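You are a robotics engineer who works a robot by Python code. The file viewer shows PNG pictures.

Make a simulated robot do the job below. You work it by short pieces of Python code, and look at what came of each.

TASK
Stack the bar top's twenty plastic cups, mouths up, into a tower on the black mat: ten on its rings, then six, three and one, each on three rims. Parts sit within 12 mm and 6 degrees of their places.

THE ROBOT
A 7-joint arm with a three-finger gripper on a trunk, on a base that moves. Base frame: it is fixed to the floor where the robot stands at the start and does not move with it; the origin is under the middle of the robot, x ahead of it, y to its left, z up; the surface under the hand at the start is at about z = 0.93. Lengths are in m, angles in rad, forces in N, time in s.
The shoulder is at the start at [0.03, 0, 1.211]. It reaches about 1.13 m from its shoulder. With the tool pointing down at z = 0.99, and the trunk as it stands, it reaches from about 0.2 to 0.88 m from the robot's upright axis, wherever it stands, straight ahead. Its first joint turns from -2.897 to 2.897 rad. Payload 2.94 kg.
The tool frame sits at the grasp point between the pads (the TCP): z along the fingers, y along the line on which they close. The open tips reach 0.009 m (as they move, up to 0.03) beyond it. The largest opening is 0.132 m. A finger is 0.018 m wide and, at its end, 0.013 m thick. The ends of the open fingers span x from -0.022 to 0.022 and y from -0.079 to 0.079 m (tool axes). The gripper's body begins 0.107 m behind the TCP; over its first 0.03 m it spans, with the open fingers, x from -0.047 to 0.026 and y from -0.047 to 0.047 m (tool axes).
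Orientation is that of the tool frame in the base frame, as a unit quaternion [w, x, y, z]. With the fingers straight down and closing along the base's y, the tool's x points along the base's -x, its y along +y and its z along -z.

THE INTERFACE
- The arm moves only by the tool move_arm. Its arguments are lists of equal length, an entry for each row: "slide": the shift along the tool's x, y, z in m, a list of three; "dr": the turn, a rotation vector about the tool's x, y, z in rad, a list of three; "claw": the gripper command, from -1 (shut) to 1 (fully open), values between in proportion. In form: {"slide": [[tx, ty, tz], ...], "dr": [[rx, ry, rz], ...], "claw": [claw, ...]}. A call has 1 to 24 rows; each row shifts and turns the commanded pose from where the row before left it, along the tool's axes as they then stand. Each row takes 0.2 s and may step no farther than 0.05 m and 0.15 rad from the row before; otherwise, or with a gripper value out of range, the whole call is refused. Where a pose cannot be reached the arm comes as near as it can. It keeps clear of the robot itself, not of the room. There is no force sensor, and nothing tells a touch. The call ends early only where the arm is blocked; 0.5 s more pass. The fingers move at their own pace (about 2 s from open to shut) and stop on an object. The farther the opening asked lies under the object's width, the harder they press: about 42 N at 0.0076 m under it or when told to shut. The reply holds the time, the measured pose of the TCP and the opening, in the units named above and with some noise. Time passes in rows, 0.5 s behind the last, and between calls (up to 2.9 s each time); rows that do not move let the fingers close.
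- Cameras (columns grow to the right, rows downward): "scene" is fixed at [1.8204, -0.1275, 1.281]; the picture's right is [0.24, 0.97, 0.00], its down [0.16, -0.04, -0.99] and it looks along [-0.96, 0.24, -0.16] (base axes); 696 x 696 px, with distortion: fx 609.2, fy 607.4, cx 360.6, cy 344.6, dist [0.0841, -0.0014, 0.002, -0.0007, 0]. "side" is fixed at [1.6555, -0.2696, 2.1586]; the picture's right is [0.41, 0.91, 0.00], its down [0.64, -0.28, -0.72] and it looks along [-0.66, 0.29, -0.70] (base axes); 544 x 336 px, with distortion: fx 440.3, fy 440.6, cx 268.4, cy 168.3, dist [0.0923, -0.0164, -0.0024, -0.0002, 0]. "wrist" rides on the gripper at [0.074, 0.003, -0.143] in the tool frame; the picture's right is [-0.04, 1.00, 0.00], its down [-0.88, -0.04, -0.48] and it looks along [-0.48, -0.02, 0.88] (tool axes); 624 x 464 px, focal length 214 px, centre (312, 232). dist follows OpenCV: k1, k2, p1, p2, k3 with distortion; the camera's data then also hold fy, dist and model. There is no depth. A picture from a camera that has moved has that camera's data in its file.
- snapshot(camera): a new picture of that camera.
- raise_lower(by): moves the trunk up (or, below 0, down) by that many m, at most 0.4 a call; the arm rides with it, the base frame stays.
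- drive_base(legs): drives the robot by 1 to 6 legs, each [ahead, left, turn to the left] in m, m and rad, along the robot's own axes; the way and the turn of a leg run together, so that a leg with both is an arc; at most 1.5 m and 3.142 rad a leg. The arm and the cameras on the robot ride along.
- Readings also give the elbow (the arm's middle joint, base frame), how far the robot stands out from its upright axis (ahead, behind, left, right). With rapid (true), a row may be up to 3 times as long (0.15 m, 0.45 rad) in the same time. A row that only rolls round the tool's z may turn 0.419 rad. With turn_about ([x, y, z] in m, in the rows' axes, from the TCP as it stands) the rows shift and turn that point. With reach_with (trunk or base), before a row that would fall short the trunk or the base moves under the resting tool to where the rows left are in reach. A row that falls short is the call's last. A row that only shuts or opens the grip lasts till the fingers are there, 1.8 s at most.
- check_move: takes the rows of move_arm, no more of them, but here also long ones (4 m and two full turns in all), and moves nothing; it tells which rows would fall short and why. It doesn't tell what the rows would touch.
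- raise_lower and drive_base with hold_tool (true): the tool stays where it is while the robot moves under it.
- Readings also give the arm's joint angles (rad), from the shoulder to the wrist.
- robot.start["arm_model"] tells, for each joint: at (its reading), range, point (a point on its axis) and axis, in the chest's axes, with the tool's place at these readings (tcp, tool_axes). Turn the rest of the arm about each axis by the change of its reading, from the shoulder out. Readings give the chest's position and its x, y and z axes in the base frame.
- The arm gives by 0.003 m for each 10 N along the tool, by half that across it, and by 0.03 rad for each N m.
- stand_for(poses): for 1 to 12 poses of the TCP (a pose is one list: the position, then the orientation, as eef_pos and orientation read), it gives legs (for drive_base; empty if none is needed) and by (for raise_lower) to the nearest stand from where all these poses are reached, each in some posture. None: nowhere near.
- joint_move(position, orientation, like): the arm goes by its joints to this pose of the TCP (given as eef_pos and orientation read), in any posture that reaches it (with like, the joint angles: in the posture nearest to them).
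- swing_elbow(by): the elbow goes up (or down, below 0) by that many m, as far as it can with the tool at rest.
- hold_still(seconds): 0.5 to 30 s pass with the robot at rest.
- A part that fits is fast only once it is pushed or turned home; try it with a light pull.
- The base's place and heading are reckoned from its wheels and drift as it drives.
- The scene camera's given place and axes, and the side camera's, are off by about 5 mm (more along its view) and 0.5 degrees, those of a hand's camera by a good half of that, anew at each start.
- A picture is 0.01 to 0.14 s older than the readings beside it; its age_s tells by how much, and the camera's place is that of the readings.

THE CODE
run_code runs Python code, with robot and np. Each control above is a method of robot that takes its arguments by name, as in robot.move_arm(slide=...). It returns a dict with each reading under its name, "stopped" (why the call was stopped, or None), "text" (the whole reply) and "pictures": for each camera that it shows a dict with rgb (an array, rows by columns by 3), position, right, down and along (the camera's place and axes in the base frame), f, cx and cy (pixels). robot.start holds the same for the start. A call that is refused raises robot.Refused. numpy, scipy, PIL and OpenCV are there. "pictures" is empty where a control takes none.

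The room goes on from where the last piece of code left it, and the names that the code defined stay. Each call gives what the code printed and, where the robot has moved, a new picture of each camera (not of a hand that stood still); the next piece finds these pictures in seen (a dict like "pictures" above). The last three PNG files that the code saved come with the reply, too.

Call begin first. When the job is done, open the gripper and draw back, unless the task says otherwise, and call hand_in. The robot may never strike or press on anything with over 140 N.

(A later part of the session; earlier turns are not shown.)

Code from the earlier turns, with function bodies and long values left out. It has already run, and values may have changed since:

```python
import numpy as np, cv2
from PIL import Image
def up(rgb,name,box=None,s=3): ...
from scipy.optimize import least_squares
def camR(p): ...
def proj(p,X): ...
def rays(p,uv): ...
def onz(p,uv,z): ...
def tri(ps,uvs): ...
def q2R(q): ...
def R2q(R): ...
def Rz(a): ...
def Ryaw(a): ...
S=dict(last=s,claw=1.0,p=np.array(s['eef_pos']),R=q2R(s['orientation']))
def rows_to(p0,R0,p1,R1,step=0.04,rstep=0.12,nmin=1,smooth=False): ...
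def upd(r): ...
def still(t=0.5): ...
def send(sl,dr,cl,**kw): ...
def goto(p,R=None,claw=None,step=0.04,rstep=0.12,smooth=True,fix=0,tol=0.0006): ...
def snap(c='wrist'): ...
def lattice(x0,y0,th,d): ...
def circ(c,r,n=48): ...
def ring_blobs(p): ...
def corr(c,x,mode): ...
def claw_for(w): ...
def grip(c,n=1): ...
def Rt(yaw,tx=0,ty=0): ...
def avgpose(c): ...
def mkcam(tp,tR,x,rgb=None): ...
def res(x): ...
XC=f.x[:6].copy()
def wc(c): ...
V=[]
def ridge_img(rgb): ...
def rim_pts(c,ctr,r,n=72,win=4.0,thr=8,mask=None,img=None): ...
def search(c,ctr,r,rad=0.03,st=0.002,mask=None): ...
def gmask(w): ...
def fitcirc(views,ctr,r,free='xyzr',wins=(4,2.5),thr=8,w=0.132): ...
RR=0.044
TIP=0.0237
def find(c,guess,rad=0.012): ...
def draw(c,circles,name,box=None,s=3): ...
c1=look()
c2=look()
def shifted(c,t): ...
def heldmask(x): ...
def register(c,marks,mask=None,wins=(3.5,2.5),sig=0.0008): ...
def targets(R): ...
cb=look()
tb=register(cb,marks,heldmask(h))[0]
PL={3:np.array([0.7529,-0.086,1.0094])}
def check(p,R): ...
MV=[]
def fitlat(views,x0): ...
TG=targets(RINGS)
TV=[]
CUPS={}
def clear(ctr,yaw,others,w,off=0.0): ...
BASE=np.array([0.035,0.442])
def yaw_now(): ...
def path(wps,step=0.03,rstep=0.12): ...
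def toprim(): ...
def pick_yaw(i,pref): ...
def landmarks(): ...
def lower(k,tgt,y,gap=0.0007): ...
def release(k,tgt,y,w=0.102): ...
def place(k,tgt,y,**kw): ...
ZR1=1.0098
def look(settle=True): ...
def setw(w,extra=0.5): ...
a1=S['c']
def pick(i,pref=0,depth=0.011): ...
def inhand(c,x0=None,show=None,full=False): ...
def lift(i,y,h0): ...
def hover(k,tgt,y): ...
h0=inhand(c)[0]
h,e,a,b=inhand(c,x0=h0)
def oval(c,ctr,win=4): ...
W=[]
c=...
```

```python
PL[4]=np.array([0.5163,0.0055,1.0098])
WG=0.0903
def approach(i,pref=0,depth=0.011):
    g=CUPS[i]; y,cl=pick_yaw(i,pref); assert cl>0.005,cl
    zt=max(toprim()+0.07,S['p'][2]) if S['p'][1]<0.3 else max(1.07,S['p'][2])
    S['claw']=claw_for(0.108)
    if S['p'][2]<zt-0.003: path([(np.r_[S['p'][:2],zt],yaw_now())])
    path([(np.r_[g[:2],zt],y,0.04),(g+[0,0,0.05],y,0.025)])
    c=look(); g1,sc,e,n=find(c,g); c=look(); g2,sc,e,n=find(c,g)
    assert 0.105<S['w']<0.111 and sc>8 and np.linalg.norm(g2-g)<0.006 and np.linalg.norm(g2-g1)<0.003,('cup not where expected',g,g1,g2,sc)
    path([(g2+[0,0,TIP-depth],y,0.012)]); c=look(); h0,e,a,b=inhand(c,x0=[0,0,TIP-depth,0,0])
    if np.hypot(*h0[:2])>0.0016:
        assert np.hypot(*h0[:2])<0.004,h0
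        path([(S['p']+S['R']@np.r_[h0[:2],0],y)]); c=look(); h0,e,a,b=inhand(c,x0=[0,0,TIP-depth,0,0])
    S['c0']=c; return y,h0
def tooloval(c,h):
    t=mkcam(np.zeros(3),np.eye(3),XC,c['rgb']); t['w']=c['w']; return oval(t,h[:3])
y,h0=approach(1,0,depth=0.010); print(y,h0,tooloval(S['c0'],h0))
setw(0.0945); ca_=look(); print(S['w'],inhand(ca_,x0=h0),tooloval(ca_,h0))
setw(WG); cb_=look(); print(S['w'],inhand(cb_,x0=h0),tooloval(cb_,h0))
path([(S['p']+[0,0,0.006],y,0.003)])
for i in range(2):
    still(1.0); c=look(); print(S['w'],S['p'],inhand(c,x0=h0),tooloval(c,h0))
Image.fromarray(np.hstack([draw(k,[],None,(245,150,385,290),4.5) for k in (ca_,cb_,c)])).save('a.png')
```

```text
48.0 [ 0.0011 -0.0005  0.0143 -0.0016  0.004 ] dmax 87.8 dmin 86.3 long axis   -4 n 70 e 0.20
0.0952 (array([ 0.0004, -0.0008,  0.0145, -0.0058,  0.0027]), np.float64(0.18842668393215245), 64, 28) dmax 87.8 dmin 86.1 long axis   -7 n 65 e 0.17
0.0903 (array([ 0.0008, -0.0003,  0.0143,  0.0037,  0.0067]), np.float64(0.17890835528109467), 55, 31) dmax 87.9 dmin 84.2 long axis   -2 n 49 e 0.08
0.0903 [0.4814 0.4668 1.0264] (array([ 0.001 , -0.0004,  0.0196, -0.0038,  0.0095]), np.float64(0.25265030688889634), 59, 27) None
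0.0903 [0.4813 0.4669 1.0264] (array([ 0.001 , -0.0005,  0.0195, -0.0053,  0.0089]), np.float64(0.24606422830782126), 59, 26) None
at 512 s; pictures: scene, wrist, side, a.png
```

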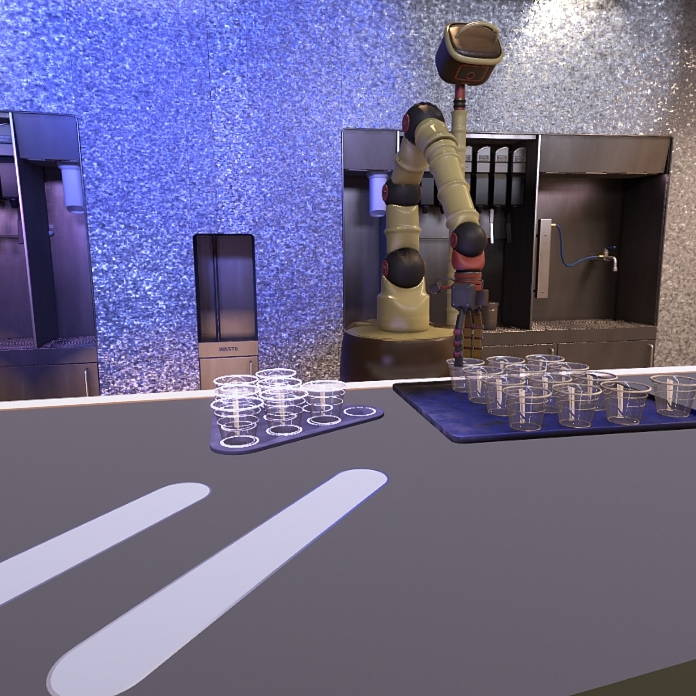

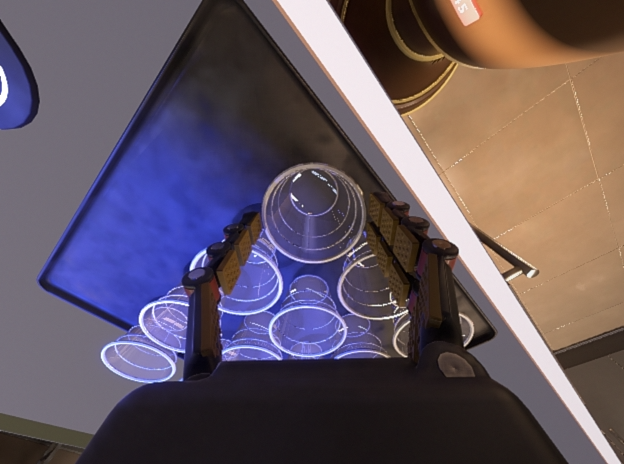

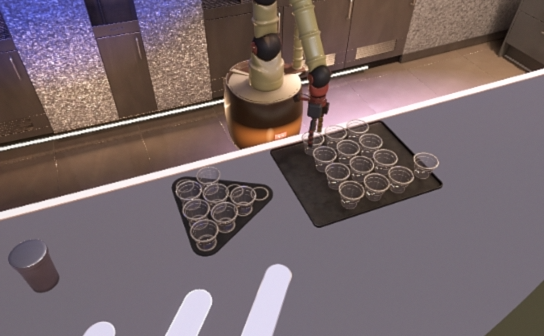

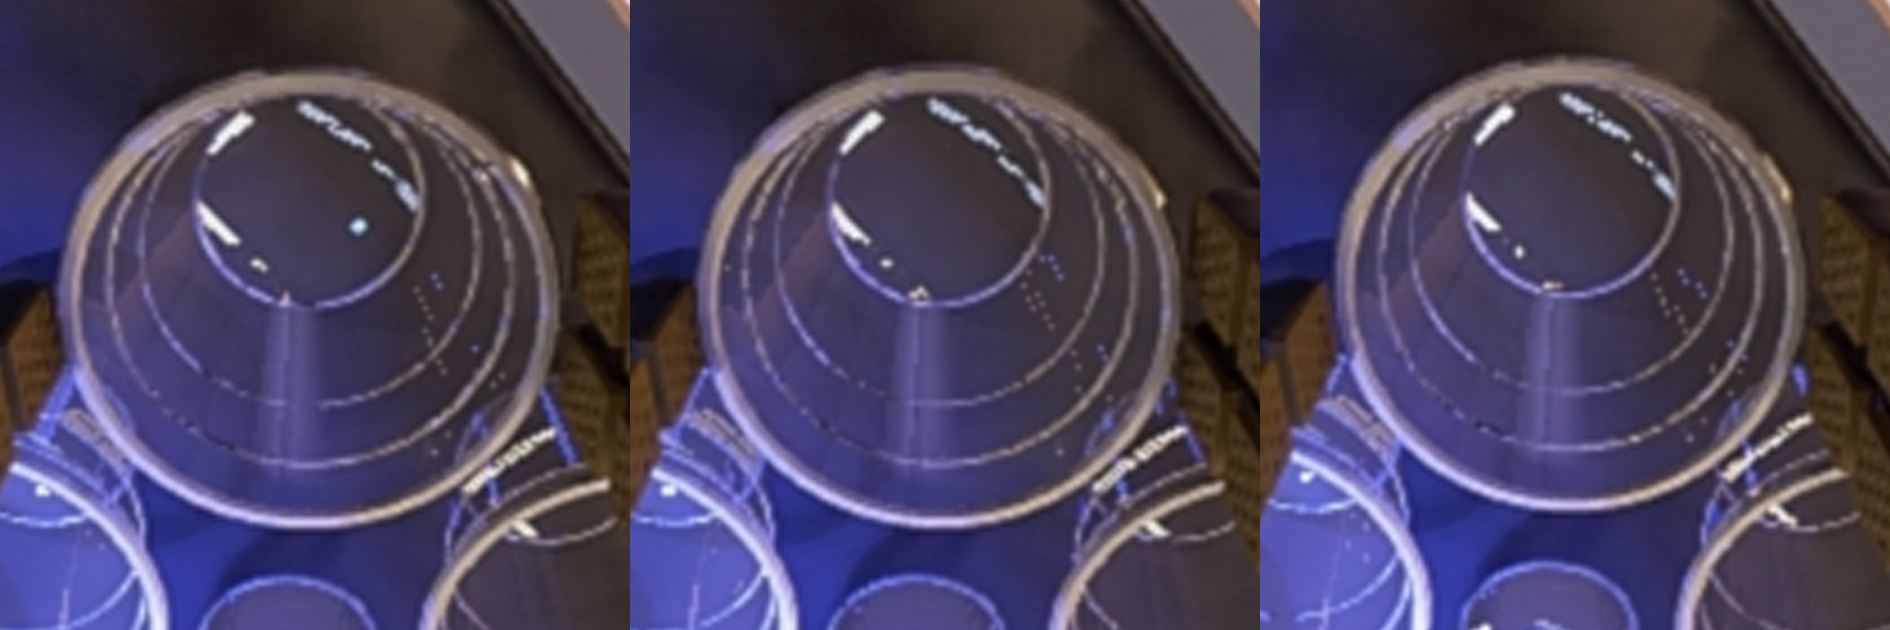

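```python
cl_=c
setw(0.104); co_=look()
def widths(c):
    g=c['rgb'].astype(float).mean(2)
    return np.round(g[208:220,250:275].mean(0)),np.round(g[208:220,355:378].mean(0))
for k in (ca_,cb_,cl_,co_):
    print(k['w'],*widths(k),sep='\n')
path([(S['p']-[0,0,0.006],y,0.003)]); c=look(); print(tooloval(c,inhand(c,x0=h0)[0]),inhand(c,x0=h0))
Image.fromarray(np.vstack([np.hstack([draw(k,[],None,(245,155,385,275),6) for k in kk]) for kk in ((cl_,co_),(S['c0'],c))])).save('a.png')
```

```text
0.0952
[ 28.  30.  35.  38.  40.  39.  36.  58.  96. 112. 117. 148. 132.  84.  73.  76.  76.  79. 102. 123.  87.  78.  82.  84.  85.]
[ 50.  57.  83.  89.  64.  54.  56.  56.  57.  85. 125. 107.  89.  82.  44.  44.  40.  31.  36.  40.  47.  47.  48.]
0.0903
[ 24.  23.  24.  24.  26.  30.  35.  39.  38.  53.  97. 109. 120. 148. 116.  74.  76.  75.  73.  84. 113.  99.  77.  77.  78.]
[ 68.  97.  80.  60.  59.  60.  58.  70. 114. 113.  83.  76.  47.  35.  33.  34.  36.  40.  46.  47.  46.  46.  47.]
0.0903
[ 28.  26.  26.  27.  31.  36.  41.  46.  50.  53.  49.  67. 107. 109. 136. 130.  83.  75.  80.  81.  82. 100. 111.  89.  82.]
[107.  77.  53.  52.  52.  49.  69. 122. 107.  83.  78.  45.  35.  39.  40.  45.  47.  48.  50.  52.  50.  50.  52.]
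0.1045
[ 61.  60.  60.  59.  58.  58.  57.  57.  57.  57.  54.  66. 105. 113. 125. 141.  95.  72.  75.  76.  75.  97. 126.  90.  75.]
[110.  93.  57.  53.  54.  51.  73. 132. 121. 101.  98.  69.  40.  39.  40.  40.  41.  42.  44.  45.  45.  46.  47.]
dmax 87.9 dmin 84.1 long axis   -7 n 56 e 0.10 (array([-0.0005, -0.0006,  0.0146, -0.0064,  0.0078]), np.float64(0.22551611552584783), 67, 30)
at 517 s; pictures: scene, wrist, side, a.png
```

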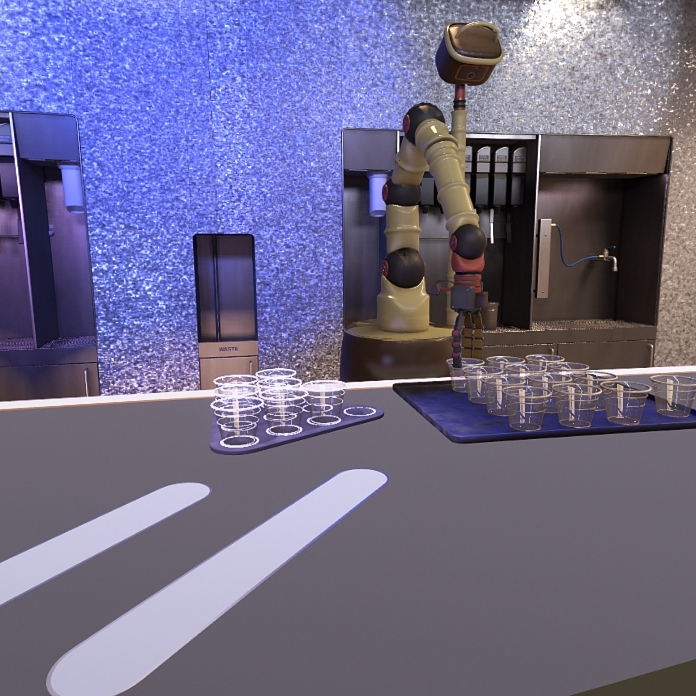

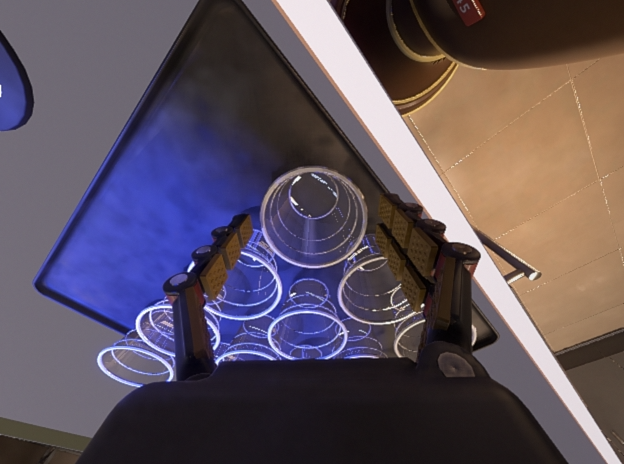

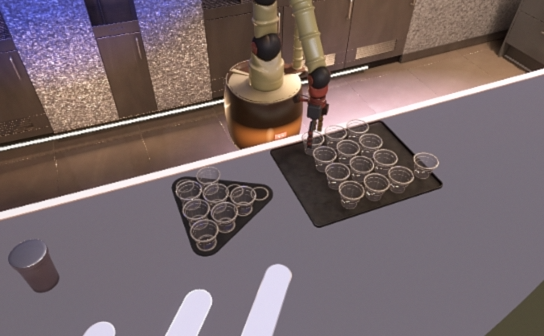

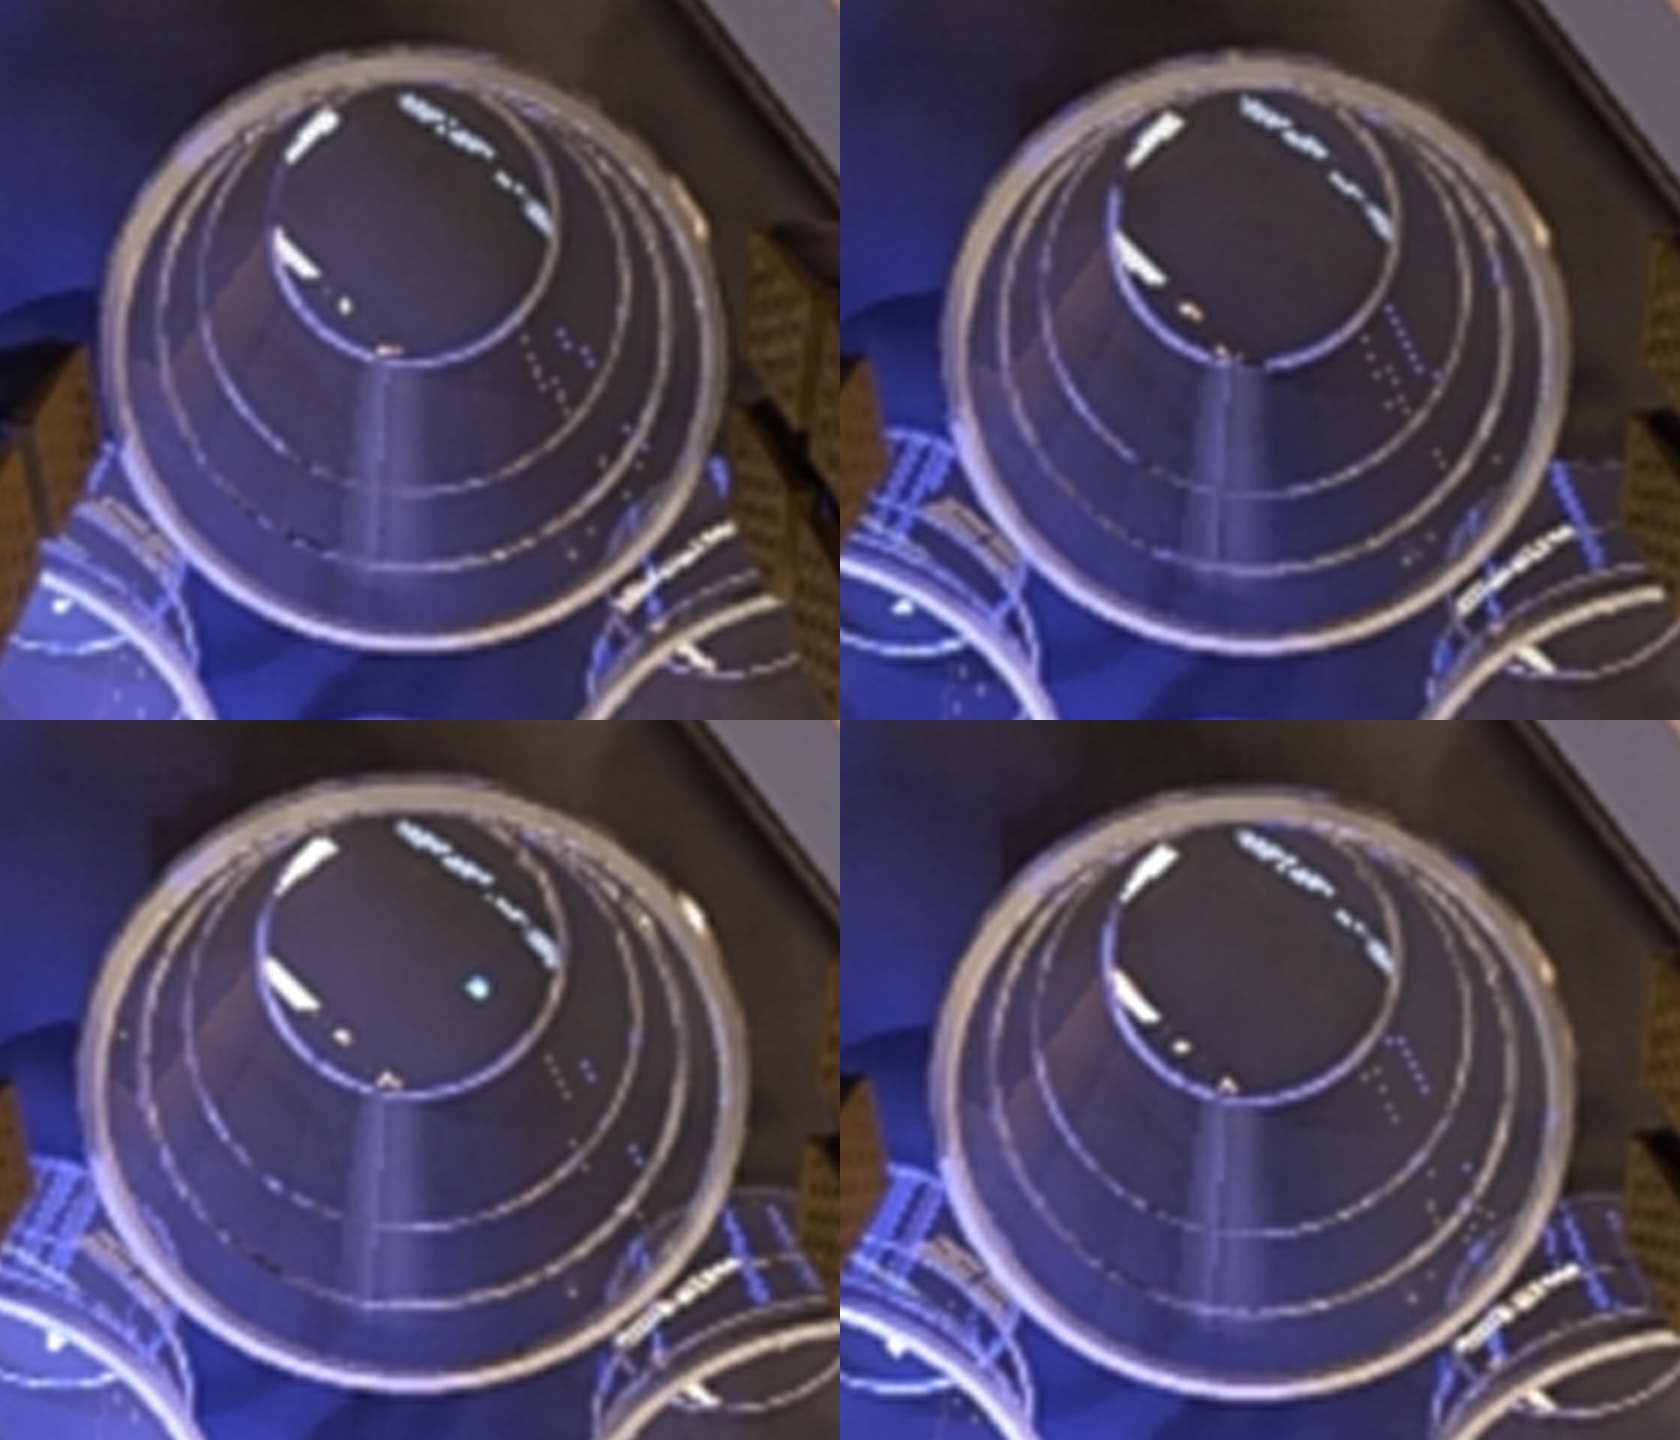

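```python
setw(0.108)
path([(S['p']+[0,0,0.08],y,0.015),((0.52,0.22,1.12),0)])
def fingers_px(c):
    # inner edges of the distal pads, sub-pixel, on the plain bar top
    g=c['rgb'].astype(float); b=g[...,2]
    out=[]
    for rows,c0,c1,sg in ((slice(216,226),225,285,1),(slice(196,206),345,400,-1)):
        v=b[rows,c0:c1].mean(0)[::sg]; bg=np.median(v[-8:]); d=np.where(v<bg*0.6)[0]
        if not len(d): out.append(np.nan); continue
        k=d[-1]; lo=v[max(k-2,0)]; e=k+np.sum(np.clip((bg-v[k:k+4])/(bg-lo),0,1))
        out.append(c0+e if sg==1 else c1-e)
    return out[1]-out[0]
path([((0.50,-0.25,1.14),0,0.04)])
for w0 in (0.108,0.0945):
  for tr in range(6):
    grip(claw_for(w0)); still(1.0)
    S['claw']=claw_for(0.0903); r=send([[0,0,0.0002*(-1)**tr]],[[0,0,0]],[S['claw']]); o=[r['grip_width']]
    px=[]
    for k in range(3):
        c=snap(); px.append(round(fingers_px(c),2))
    still(0.5); c=snap(); print(w0,o,px,S['w'],round(fingers_px(c),2))
```

```text
0.108 [0.0904] [np.float64(108.6), np.float64(108.6), np.float64(108.56)] 0.0904 108.78
0.108 [0.0901] [np.float64(108.74), np.float64(108.74), np.float64(108.72)] 0.0905 108.68
0.108 [0.0904] [np.float64(108.71), np.float64(108.74), np.float64(108.73)] 0.0904 108.81
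0.108 [0.0904] [np.float64(108.76), np.float64(108.76), np.float64(108.73)] 0.0904 108.81
0.108 [0.0904] [np.float64(108.77), np.float64(108.76), np.float64(108.79)] 0.0904 108.65
0.108 [0.0907] [np.float64(108.74), np.float64(108.75), np.float64(108.73)] 0.0907 108.75
0.0945 [0.0904] [np.float64(108.82), np.float64(108.86), np.float64(108.8)] 0.0904 108.79
0.0945 [0.0905] [np.float64(109.07), np.float64(109.06), np.float64(109.05)] 0.0905 108.97
0.0945 [0.0903] [np.float64(109.24), np.float64(109.18), np.float64(109.2)] 0.0903 109.44
0.0945 [0.0905] [np.float64(108.85), np.float64(108.85), np.float64(108.83)] 0.0905 108.86
0.0945 [0.0903] [np.float64(109.11), np.float64(109.1), np.float64(109.09)] 0.0903 108.81
0.0945 [0.0907] [np.float64(108.8), np.float64(108.84), np.float64(108.84)] 0.0907 109.04
at 568 s; pictures: scene, wrist, side
```

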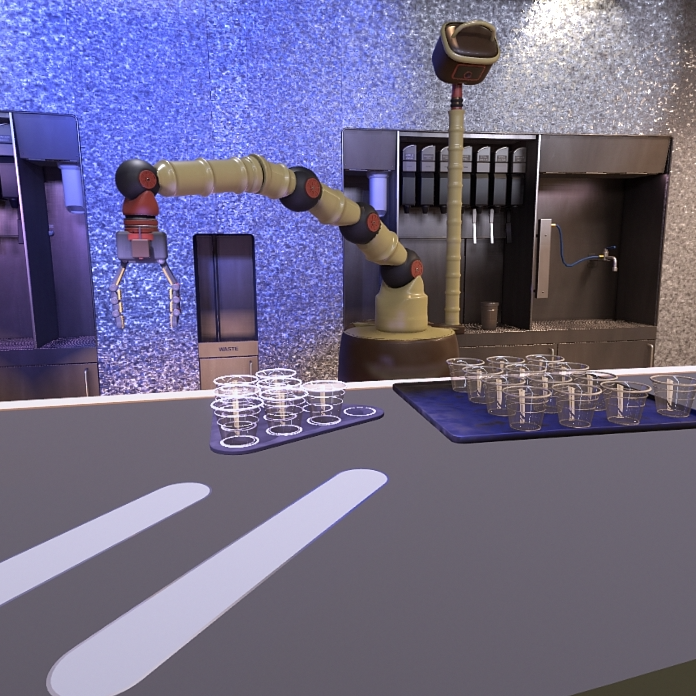

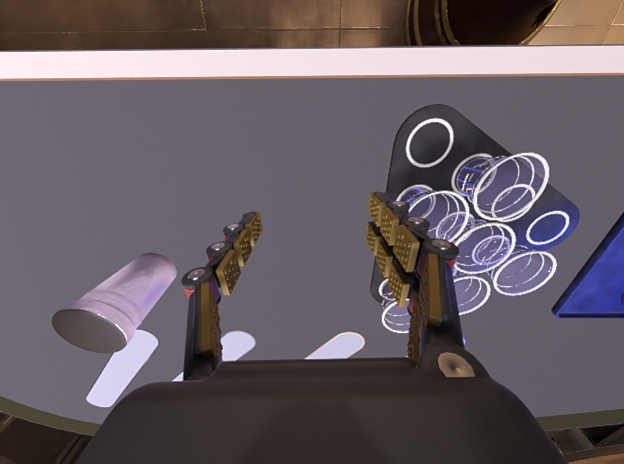

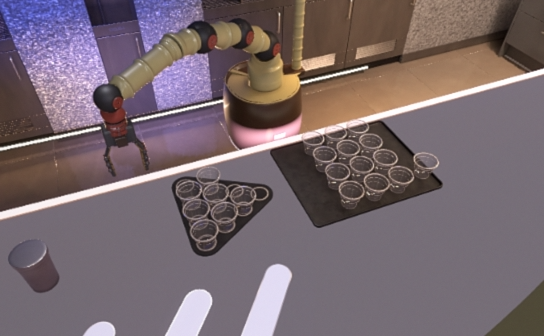

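```python
res_={}
for w0 in (0.0945,0.102,0.108,0.116):
  o=[]
  for tr in range(8):
    grip(claw_for(w0)); still(0.8)
    S['claw']=claw_for(0.0903); r=send([[0,0,0.004*(-1)**tr]],[[0,0,0]],[S['claw']]); c=snap()
    o.append((r['grip_width'],round(float(fingers_px(c)),1))); still(0.5)
  print(w0,o)
```

```text
0.0945 [(0.0907, 108.8), (0.0906, 108.8), (0.0905, 108.8), (0.0905, 108.8), (0.0903, 109.1), (0.0904, 108.8), (0.0905, 109.6), (0.0902, 109.5)]
0.102 [(0.0908, 109.4), (0.091, 109.5), (0.0911, 109.6), (0.0906, 109.5), (0.0905, 109.5), (0.0904, 109.0), (0.0908, 109.2), (0.0903, 109.5)]
0.108 [(0.0905, 109.5), (0.0909, 109.6), (0.0907, 109.3), (0.0902, 109.1), (0.091, 108.8), (0.0907, 109.4), (0.0903, 109.5), (0.0908, 109.5)]
0.116 [(0.0902, 109.6), (0.0904, 109.6), (0.091, 109.2), (0.0908, 109.1), (0.0909, 109.6), (0.0904, 109.1), (0.0908, 109.5), (0.0905, 109.6)]
at 668 s; pictures: scene, wrist, side
```

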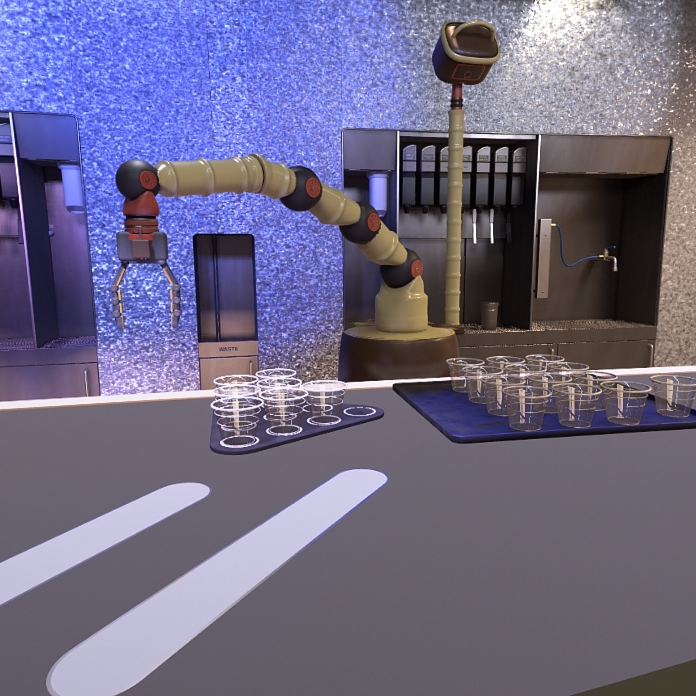

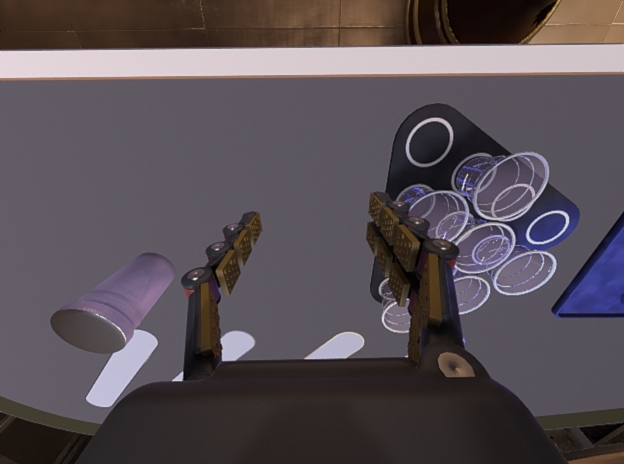

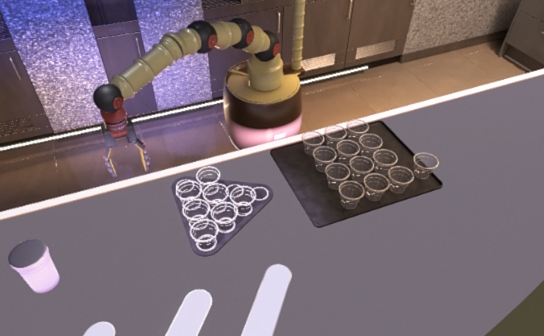

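```python
def oval2(c,ctr):
    m=gmask(c.get('w') or 0.132); x=np.array([ctr[0],ctr[1],RR,0,0])
    for wv in (4,3.5):
        p=rim_pts(c,np.r_[x[:2],ctr[2]],RR-0.0005,win=wv,mask=m,thr=5)
        if len(p)<50: return None
        P=onz(c,p,ctr[2])[:,:2]
        def res(x):
            d=P-x[:2]; a=np.arctan2(d[:,1],d[:,0]); return (np.linalg.norm(d,axis=1)-x[2]-x[3]*np.cos(2*a)-x[4]*np.sin(2*a))*1000
        f=least_squares(res,x,x_scale=0.001,loss='cauchy',f_scale=0.4); x=f.x
    return x
setw(0.132)
OV={}
items=[('ring%d'%k,PL[k]) for k in (4,1,2,3,6,5,8)]+[('tray1',CUPS[1]),('tray2',CUPS[2])]
for yw in (0,-90):
    for nm,g in (items if yw==0 else items[::-1]):
        p=g+[0,0,0.075]-Ryaw(yw)@np.array([0.05,0,0])
        if np.linalg.norm(p[:2]-BASE)>0.875: p[:2]=BASE+(p[:2]-BASE)*0.875/np.linalg.norm(p[:2]-BASE)
        path([(p,yw,0.04)]); c=look(); OV.setdefault(nm,[]).append(oval2(c,g))
for nm,v in OV.items():
    v=[a for a in v if a is not None]; m=np.mean(v,0); A=np.hypot(m[3],m[4])
    print(nm,'mean d %.1f  dmax-dmin %.1f long axis %.0f'%(m[2]*2000,A*4000,np.degrees(np.arctan2(m[4],m[3])/2)),[(a[3:]*4000).round(1) for a in v])
```

```text
ring4 mean d 86.1  dmax-dmin 4.1 long axis -22 [array([ 3. , -2.7]), array([ 3. , -2.9])]
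ring1 mean d 87.9  dmax-dmin 0.2 long axis -23 [array([0.2, 0.1]), array([ 0.1, -0.3])]
ring2 mean d 88.0  dmax-dmin 0.3 long axis -50 [array([ 0. , -0.1]), array([-0.1, -0.5])]
ring3 mean d 88.2  dmax-dmin 0.4 long axis -29 [array([ 0.1, -0.3]), array([ 0.3, -0.3])]
ring6 mean d 87.8  dmax-dmin 0.7 long axis -72 [array([-0.4, -0.2]), array([-0.7, -0.6])]
ring5 mean d 87.8  dmax-dmin 0.3 long axis -26 [array([0.2, 0. ]), array([ 0.2, -0.5])]
ring8 mean d 87.9  dmax-dmin 0.7 long axis -72 [array([-0.5, -0.4]), array([-0.7, -0.4])]
tray1 mean d 86.1  dmax-dmin 3.1 long axis 50 [array([-0.6,  2.7]), array([-0.5,  3.4])]
tray2 mean d 87.9  dmax-dmin 0.3 long axis -29 [array([ 0.2, -0.5]), array([0.1, 0.1])]
at 719 s; pictures: scene, wrist, side
```

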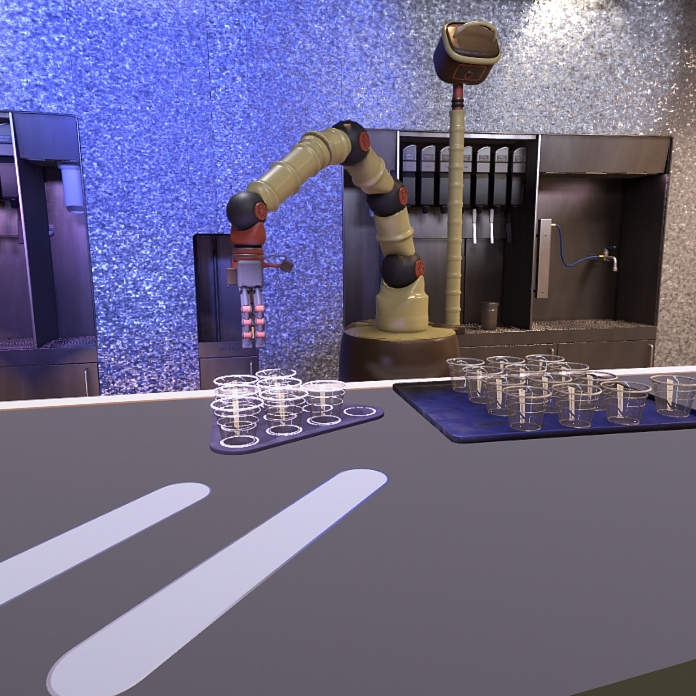

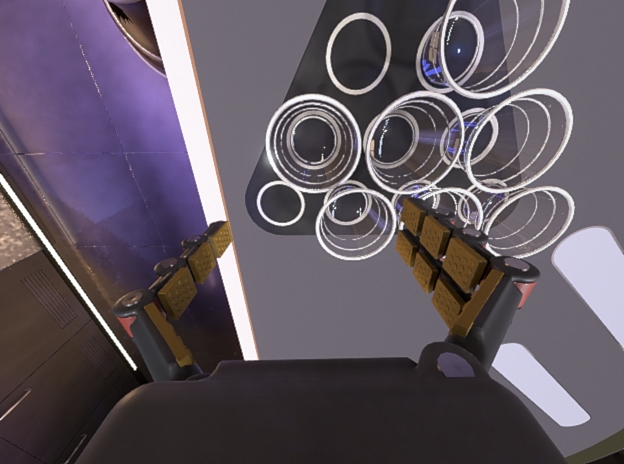

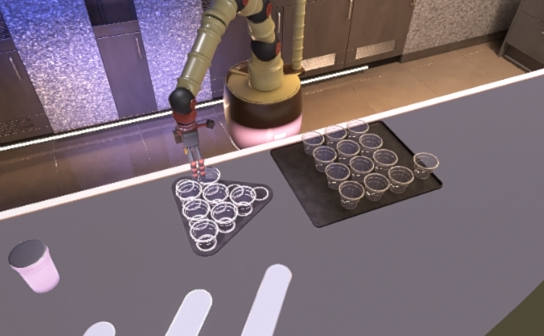

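```python
path([(np.r_[S['p'][:2],1.14],yaw_now()),((0.50,-0.25,1.14),0,0.04)])
for w in (0.087,0.088,0.0885,0.089,0.0895,0.090,0.0905,0.091,0.092,0.0945):
    o=[]
    for k in range(2):
        grip(claw_for(0.108)); still(0.5); t0=S['last']['t']; r=grip(claw_for(w)); t1=r['t']; still(1.0); c=snap(); o.append((round(t1-t0,1),r['grip_width'],S['w'],round(float(fingers_px(c)),2)))
    print(w,o)
o=[]
for tr in range(10):
    grip(1.0); still(0.8); t0=S['last']['t']
    S['claw']=claw_for(0.0903); r=send([[0,0,0.025*(-1)**(tr+1)]],[[0,0,0]],[S['claw']]); o.append((round(r['t']-t0,1),r['grip_width'])); still(0.5)
print(o)
```

```text
0.087 [(0.8, 0.0868, 0.0868, 104.11), (1.0, 0.0868, 0.0868, 104.13)]
0.088 [(1.0, 0.0878, 0.0878, 105.51), (1.2, 0.0881, 0.0881, 105.57)]
0.0885 [(1.0, 0.088, 0.088, 105.66), (0.8, 0.088, 0.088, 105.65)]
0.089 [(0.8, 0.0894, 0.0889, 107.37), (0.9, 0.0885, 0.0885, 107.28)]
0.0895 [(1.0, 0.09, 0.09, 108.11), (0.8, 0.0893, 0.089, 106.97)]
0.09 [(1.0, 0.0898, 0.0898, 108.02), (0.8, 0.09, 0.09, 108.12)]
0.0905 [(0.8, 0.0907, 0.0907, 109.8), (0.9, 0.0909, 0.0909, 109.84)]
0.091 [(1.0, 0.0909, 0.0909, 109.78), (0.9, 0.0909, 0.0909, 109.83)]
0.092 [(1.2, 0.0919, 0.0919, 111.3), (1.0, 0.0919, 0.0919, 111.33)]
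0.0945 [(0.9, 0.0949, 0.0949, 115.28), (0.9, 0.0949, 0.0949, 115.32)]
[(1.2, 0.0905), (1.2, 0.0903), (1.0, 0.0905), (1.2, 0.0905), (1.2, 0.0898), (1.1, 0.0905), (1.2, 0.0901), (1.3, 0.0902), (1.2, 0.0905), (1.2, 0.0893)]
at 829 s; pictures: scene, wrist, side
```

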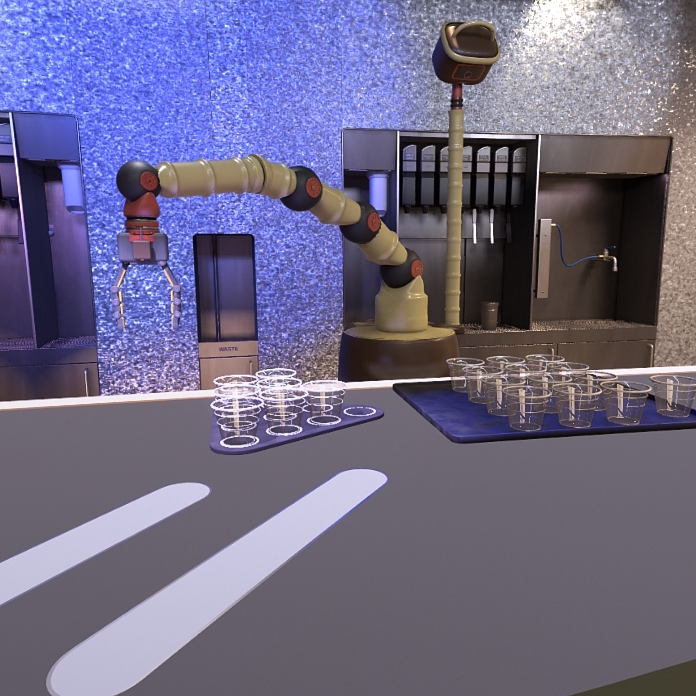

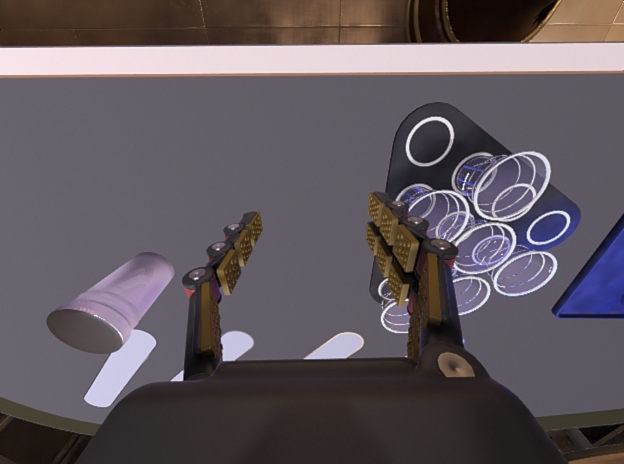

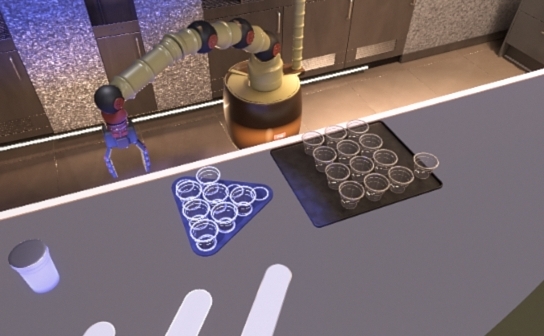

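```python
setw(0.108); setw(0.090); c=look(); print(S['w'])
def crop(c,box,s,gain=1.6):
    im=np.clip(c['rgb'][box[1]:box[3],box[0]:box[2]].astype(float)*gain,0,255).astype(np.uint8)
    return cv2.resize(im,None,fx=s,fy=s,interpolation=cv2.INTER_CUBIC)
Image.fromarray(np.hstack([crop(c,(190,185,280,315),9),crop(c,(355,185,445,315),9)])).save('a.png'); cf=c
```

```text
0.0895
at 833 s; pictures: scene, wrist, side, a.png
```

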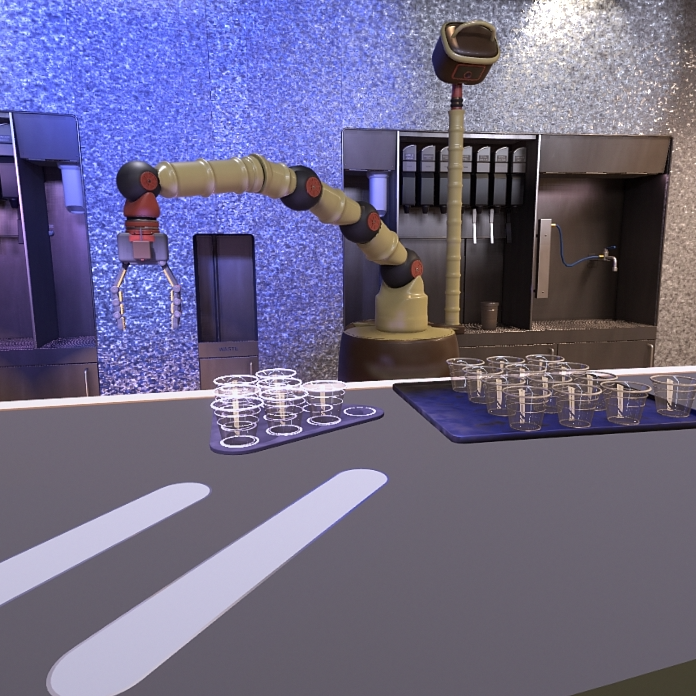

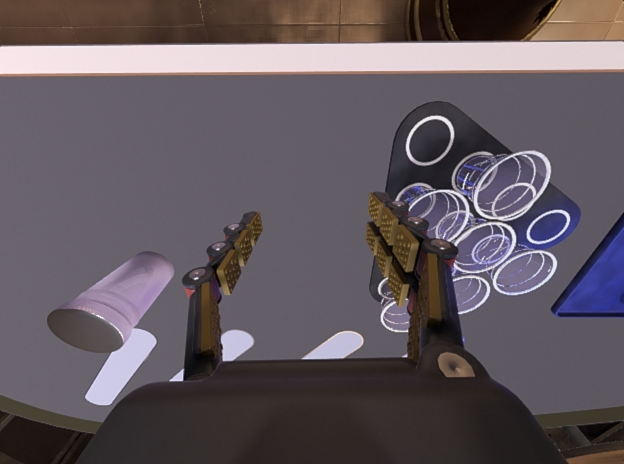

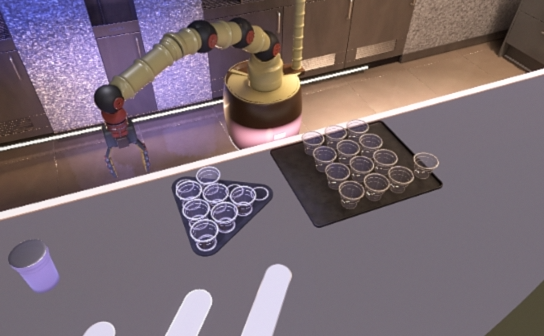

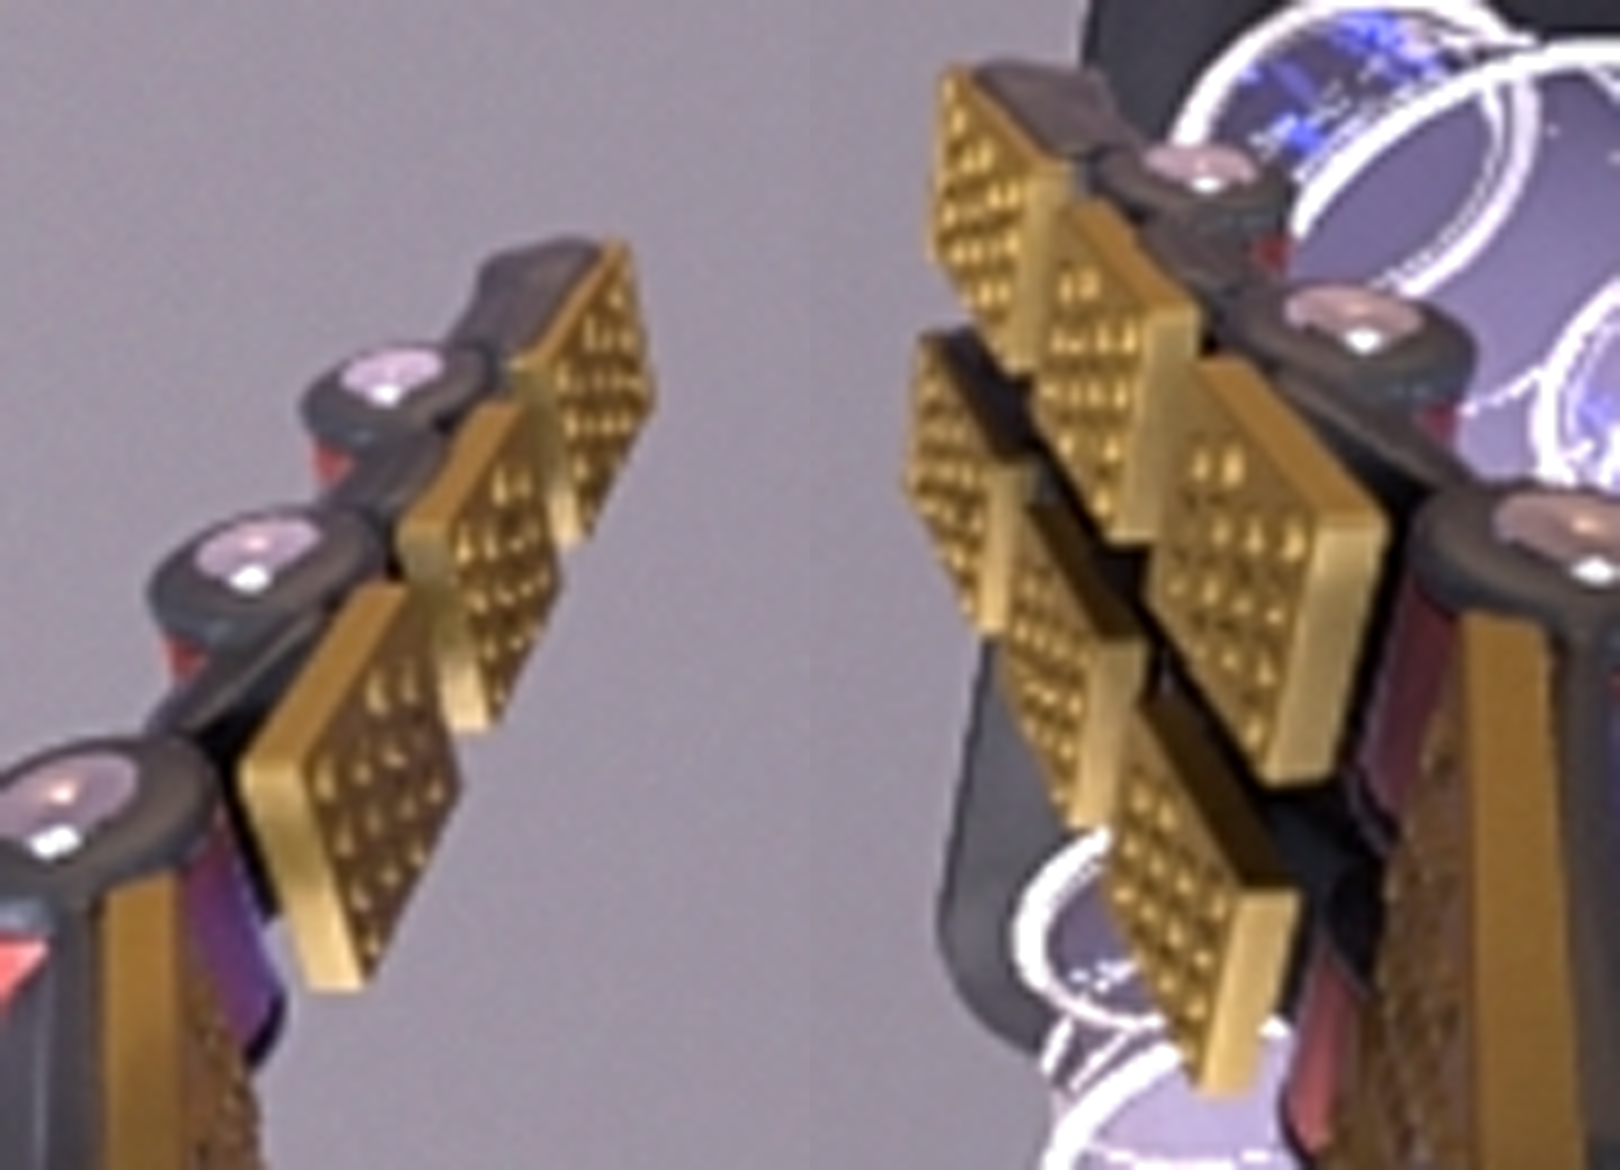

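```python
t=mkcam(np.zeros(3),np.eye(3),XC)
def onx(uv,x):
    d=rays(t,uv); k=(x-t['position'][0])/d[:,0]; return t['position']+d*k[:,None]
Lb=np.array([(657,400),(585,540),(562,580),(495,728),(464,790),(366,990)])/9+[190-0.5,185-0.5]
Lf=np.array([(630,245),(550,370),(525,405),(440,535),(412,590),(298,775)])/9+[190-0.5,185-0.5]
Rb=(np.array([(903,490),(980,632),(1000,670),(1072,828),(1105,900),(1203,1095)])-[810,0])/9+[355-0.5,185-0.5]
Rf=(np.array([(942,70),(1035,178),(1062,210),(1152,318),(1190,365),(1315,525)])-[810,0])/9+[355-0.5,185-0.5]
print(onx(Lb,-0.009)*1000,onx(Lf,0.009)*1000,onx(Rb,-0.022)*1000,onx(Rf,0.022)*1000,sep='\n')
```

```text
[[ -9.     -45.59    24.6466]
 [ -9.     -46.5188  -1.1642]
 [ -9.     -46.9522  -7.428 ]
 [ -9.     -46.9553 -27.4636]
 [ -9.     -47.1699 -34.6011]
 [ -9.     -47.6223 -53.9   ]]
[[  9.     -44.6659  21.1526]
 [  9.     -45.612   -4.1465]
 [  9.     -46.044  -10.1183]
 [  9.     -46.8625 -29.1951]
 [  9.     -46.6155 -36.0709]
 [  9.     -47.0951 -55.169 ]]
[[-22.      45.2895  23.5067]
 [-22.      46.7643  -1.2931]
 [-22.      47.0527  -6.9998]
 [-22.      47.2511 -27.4788]
 [-22.      47.3414 -35.4025]
 [-22.      48.0955 -53.5451]]
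[[ 22.      44.902   21.987 ]
 [ 22.      45.9105  -4.1259]
 [ 22.      46.1194 -10.555 ]
 [ 22.      46.6488 -29.0127]
 [ 22.      46.7732 -35.7779]
 [ 22.      46.8956 -54.6398]]
at 833 s; pictures: none, as the robot has not moved
```

```python
def around(i,y,zc=-0.014):
    g=CUPS[i]; zt=max(toprim()+0.07,S['p'][2]) if S['p'][1]<0.3 else max(1.07,S['p'][2])
    S['claw']=claw_for(0.106)
    if S['p'][2]<zt-0.003: path([(np.r_[S['p'][:2],zt],yaw_now())])
    path([(np.r_[g[:2],zt],y,0.04),(g+[0,0,0.05],y,0.025)])
    c=look(); g1,sc,e,n=find(c,g); c=look(); g2,sc,e,n=find(c,g)
    assert 0.103<S['w']<0.109 and sc>8 and np.linalg.norm(g2-g)<0.006 and np.linalg.norm(g2-g1)<0.003,('cup not where expected',g,g1,g2,sc)
    path([(g2+[0,0,zc],y,0.012)]); c=look(); h0,e,a,b=inhand(c,x0=[0,0,zc,0,0])
    for k in range(2):
        if np.hypot(*h0[:2])<0.001: break
        assert np.hypot(*h0[:2])<0.004,h0
        path([(S['p']+S['R']@np.r_[h0[:2],0],y)]); c=look(); h0,e,a,b=inhand(c,x0=[0,0,zc,0,0])
    S['c0']=c; return h0
print(clear(CUPS[1],50,[c for j,c in CUPS.items() if j!=1],0.106))
y=50; h0=around(1,y); print(h0,S['p'],tooloval(S['c0'],h0))
setw(0.0878); c=look(); h=inhand(c,x0=h0); print(S['w'],h,tooloval(c,h[0]))
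Image.fromarray(np.hstack([draw(k,[],None,(215,150,415,340),4.5) for k in (S['c0'],c)])).save('a.png')
```

```text
0.010889879290883184
[-0.0007  0.0006 -0.0136  0.0064  0.0069] [0.4798 0.4657 0.9929] dmax 87.8 dmin 84.3 long axis   -1 n 52 e 0.08
0.0876 (array([-0.0004, -0.0001, -0.0137,  0.0002,  0.0058]), np.float64(0.13404595393458513), 45, 24) None
at 848 s; pictures: scene, wrist, side, a.png
```

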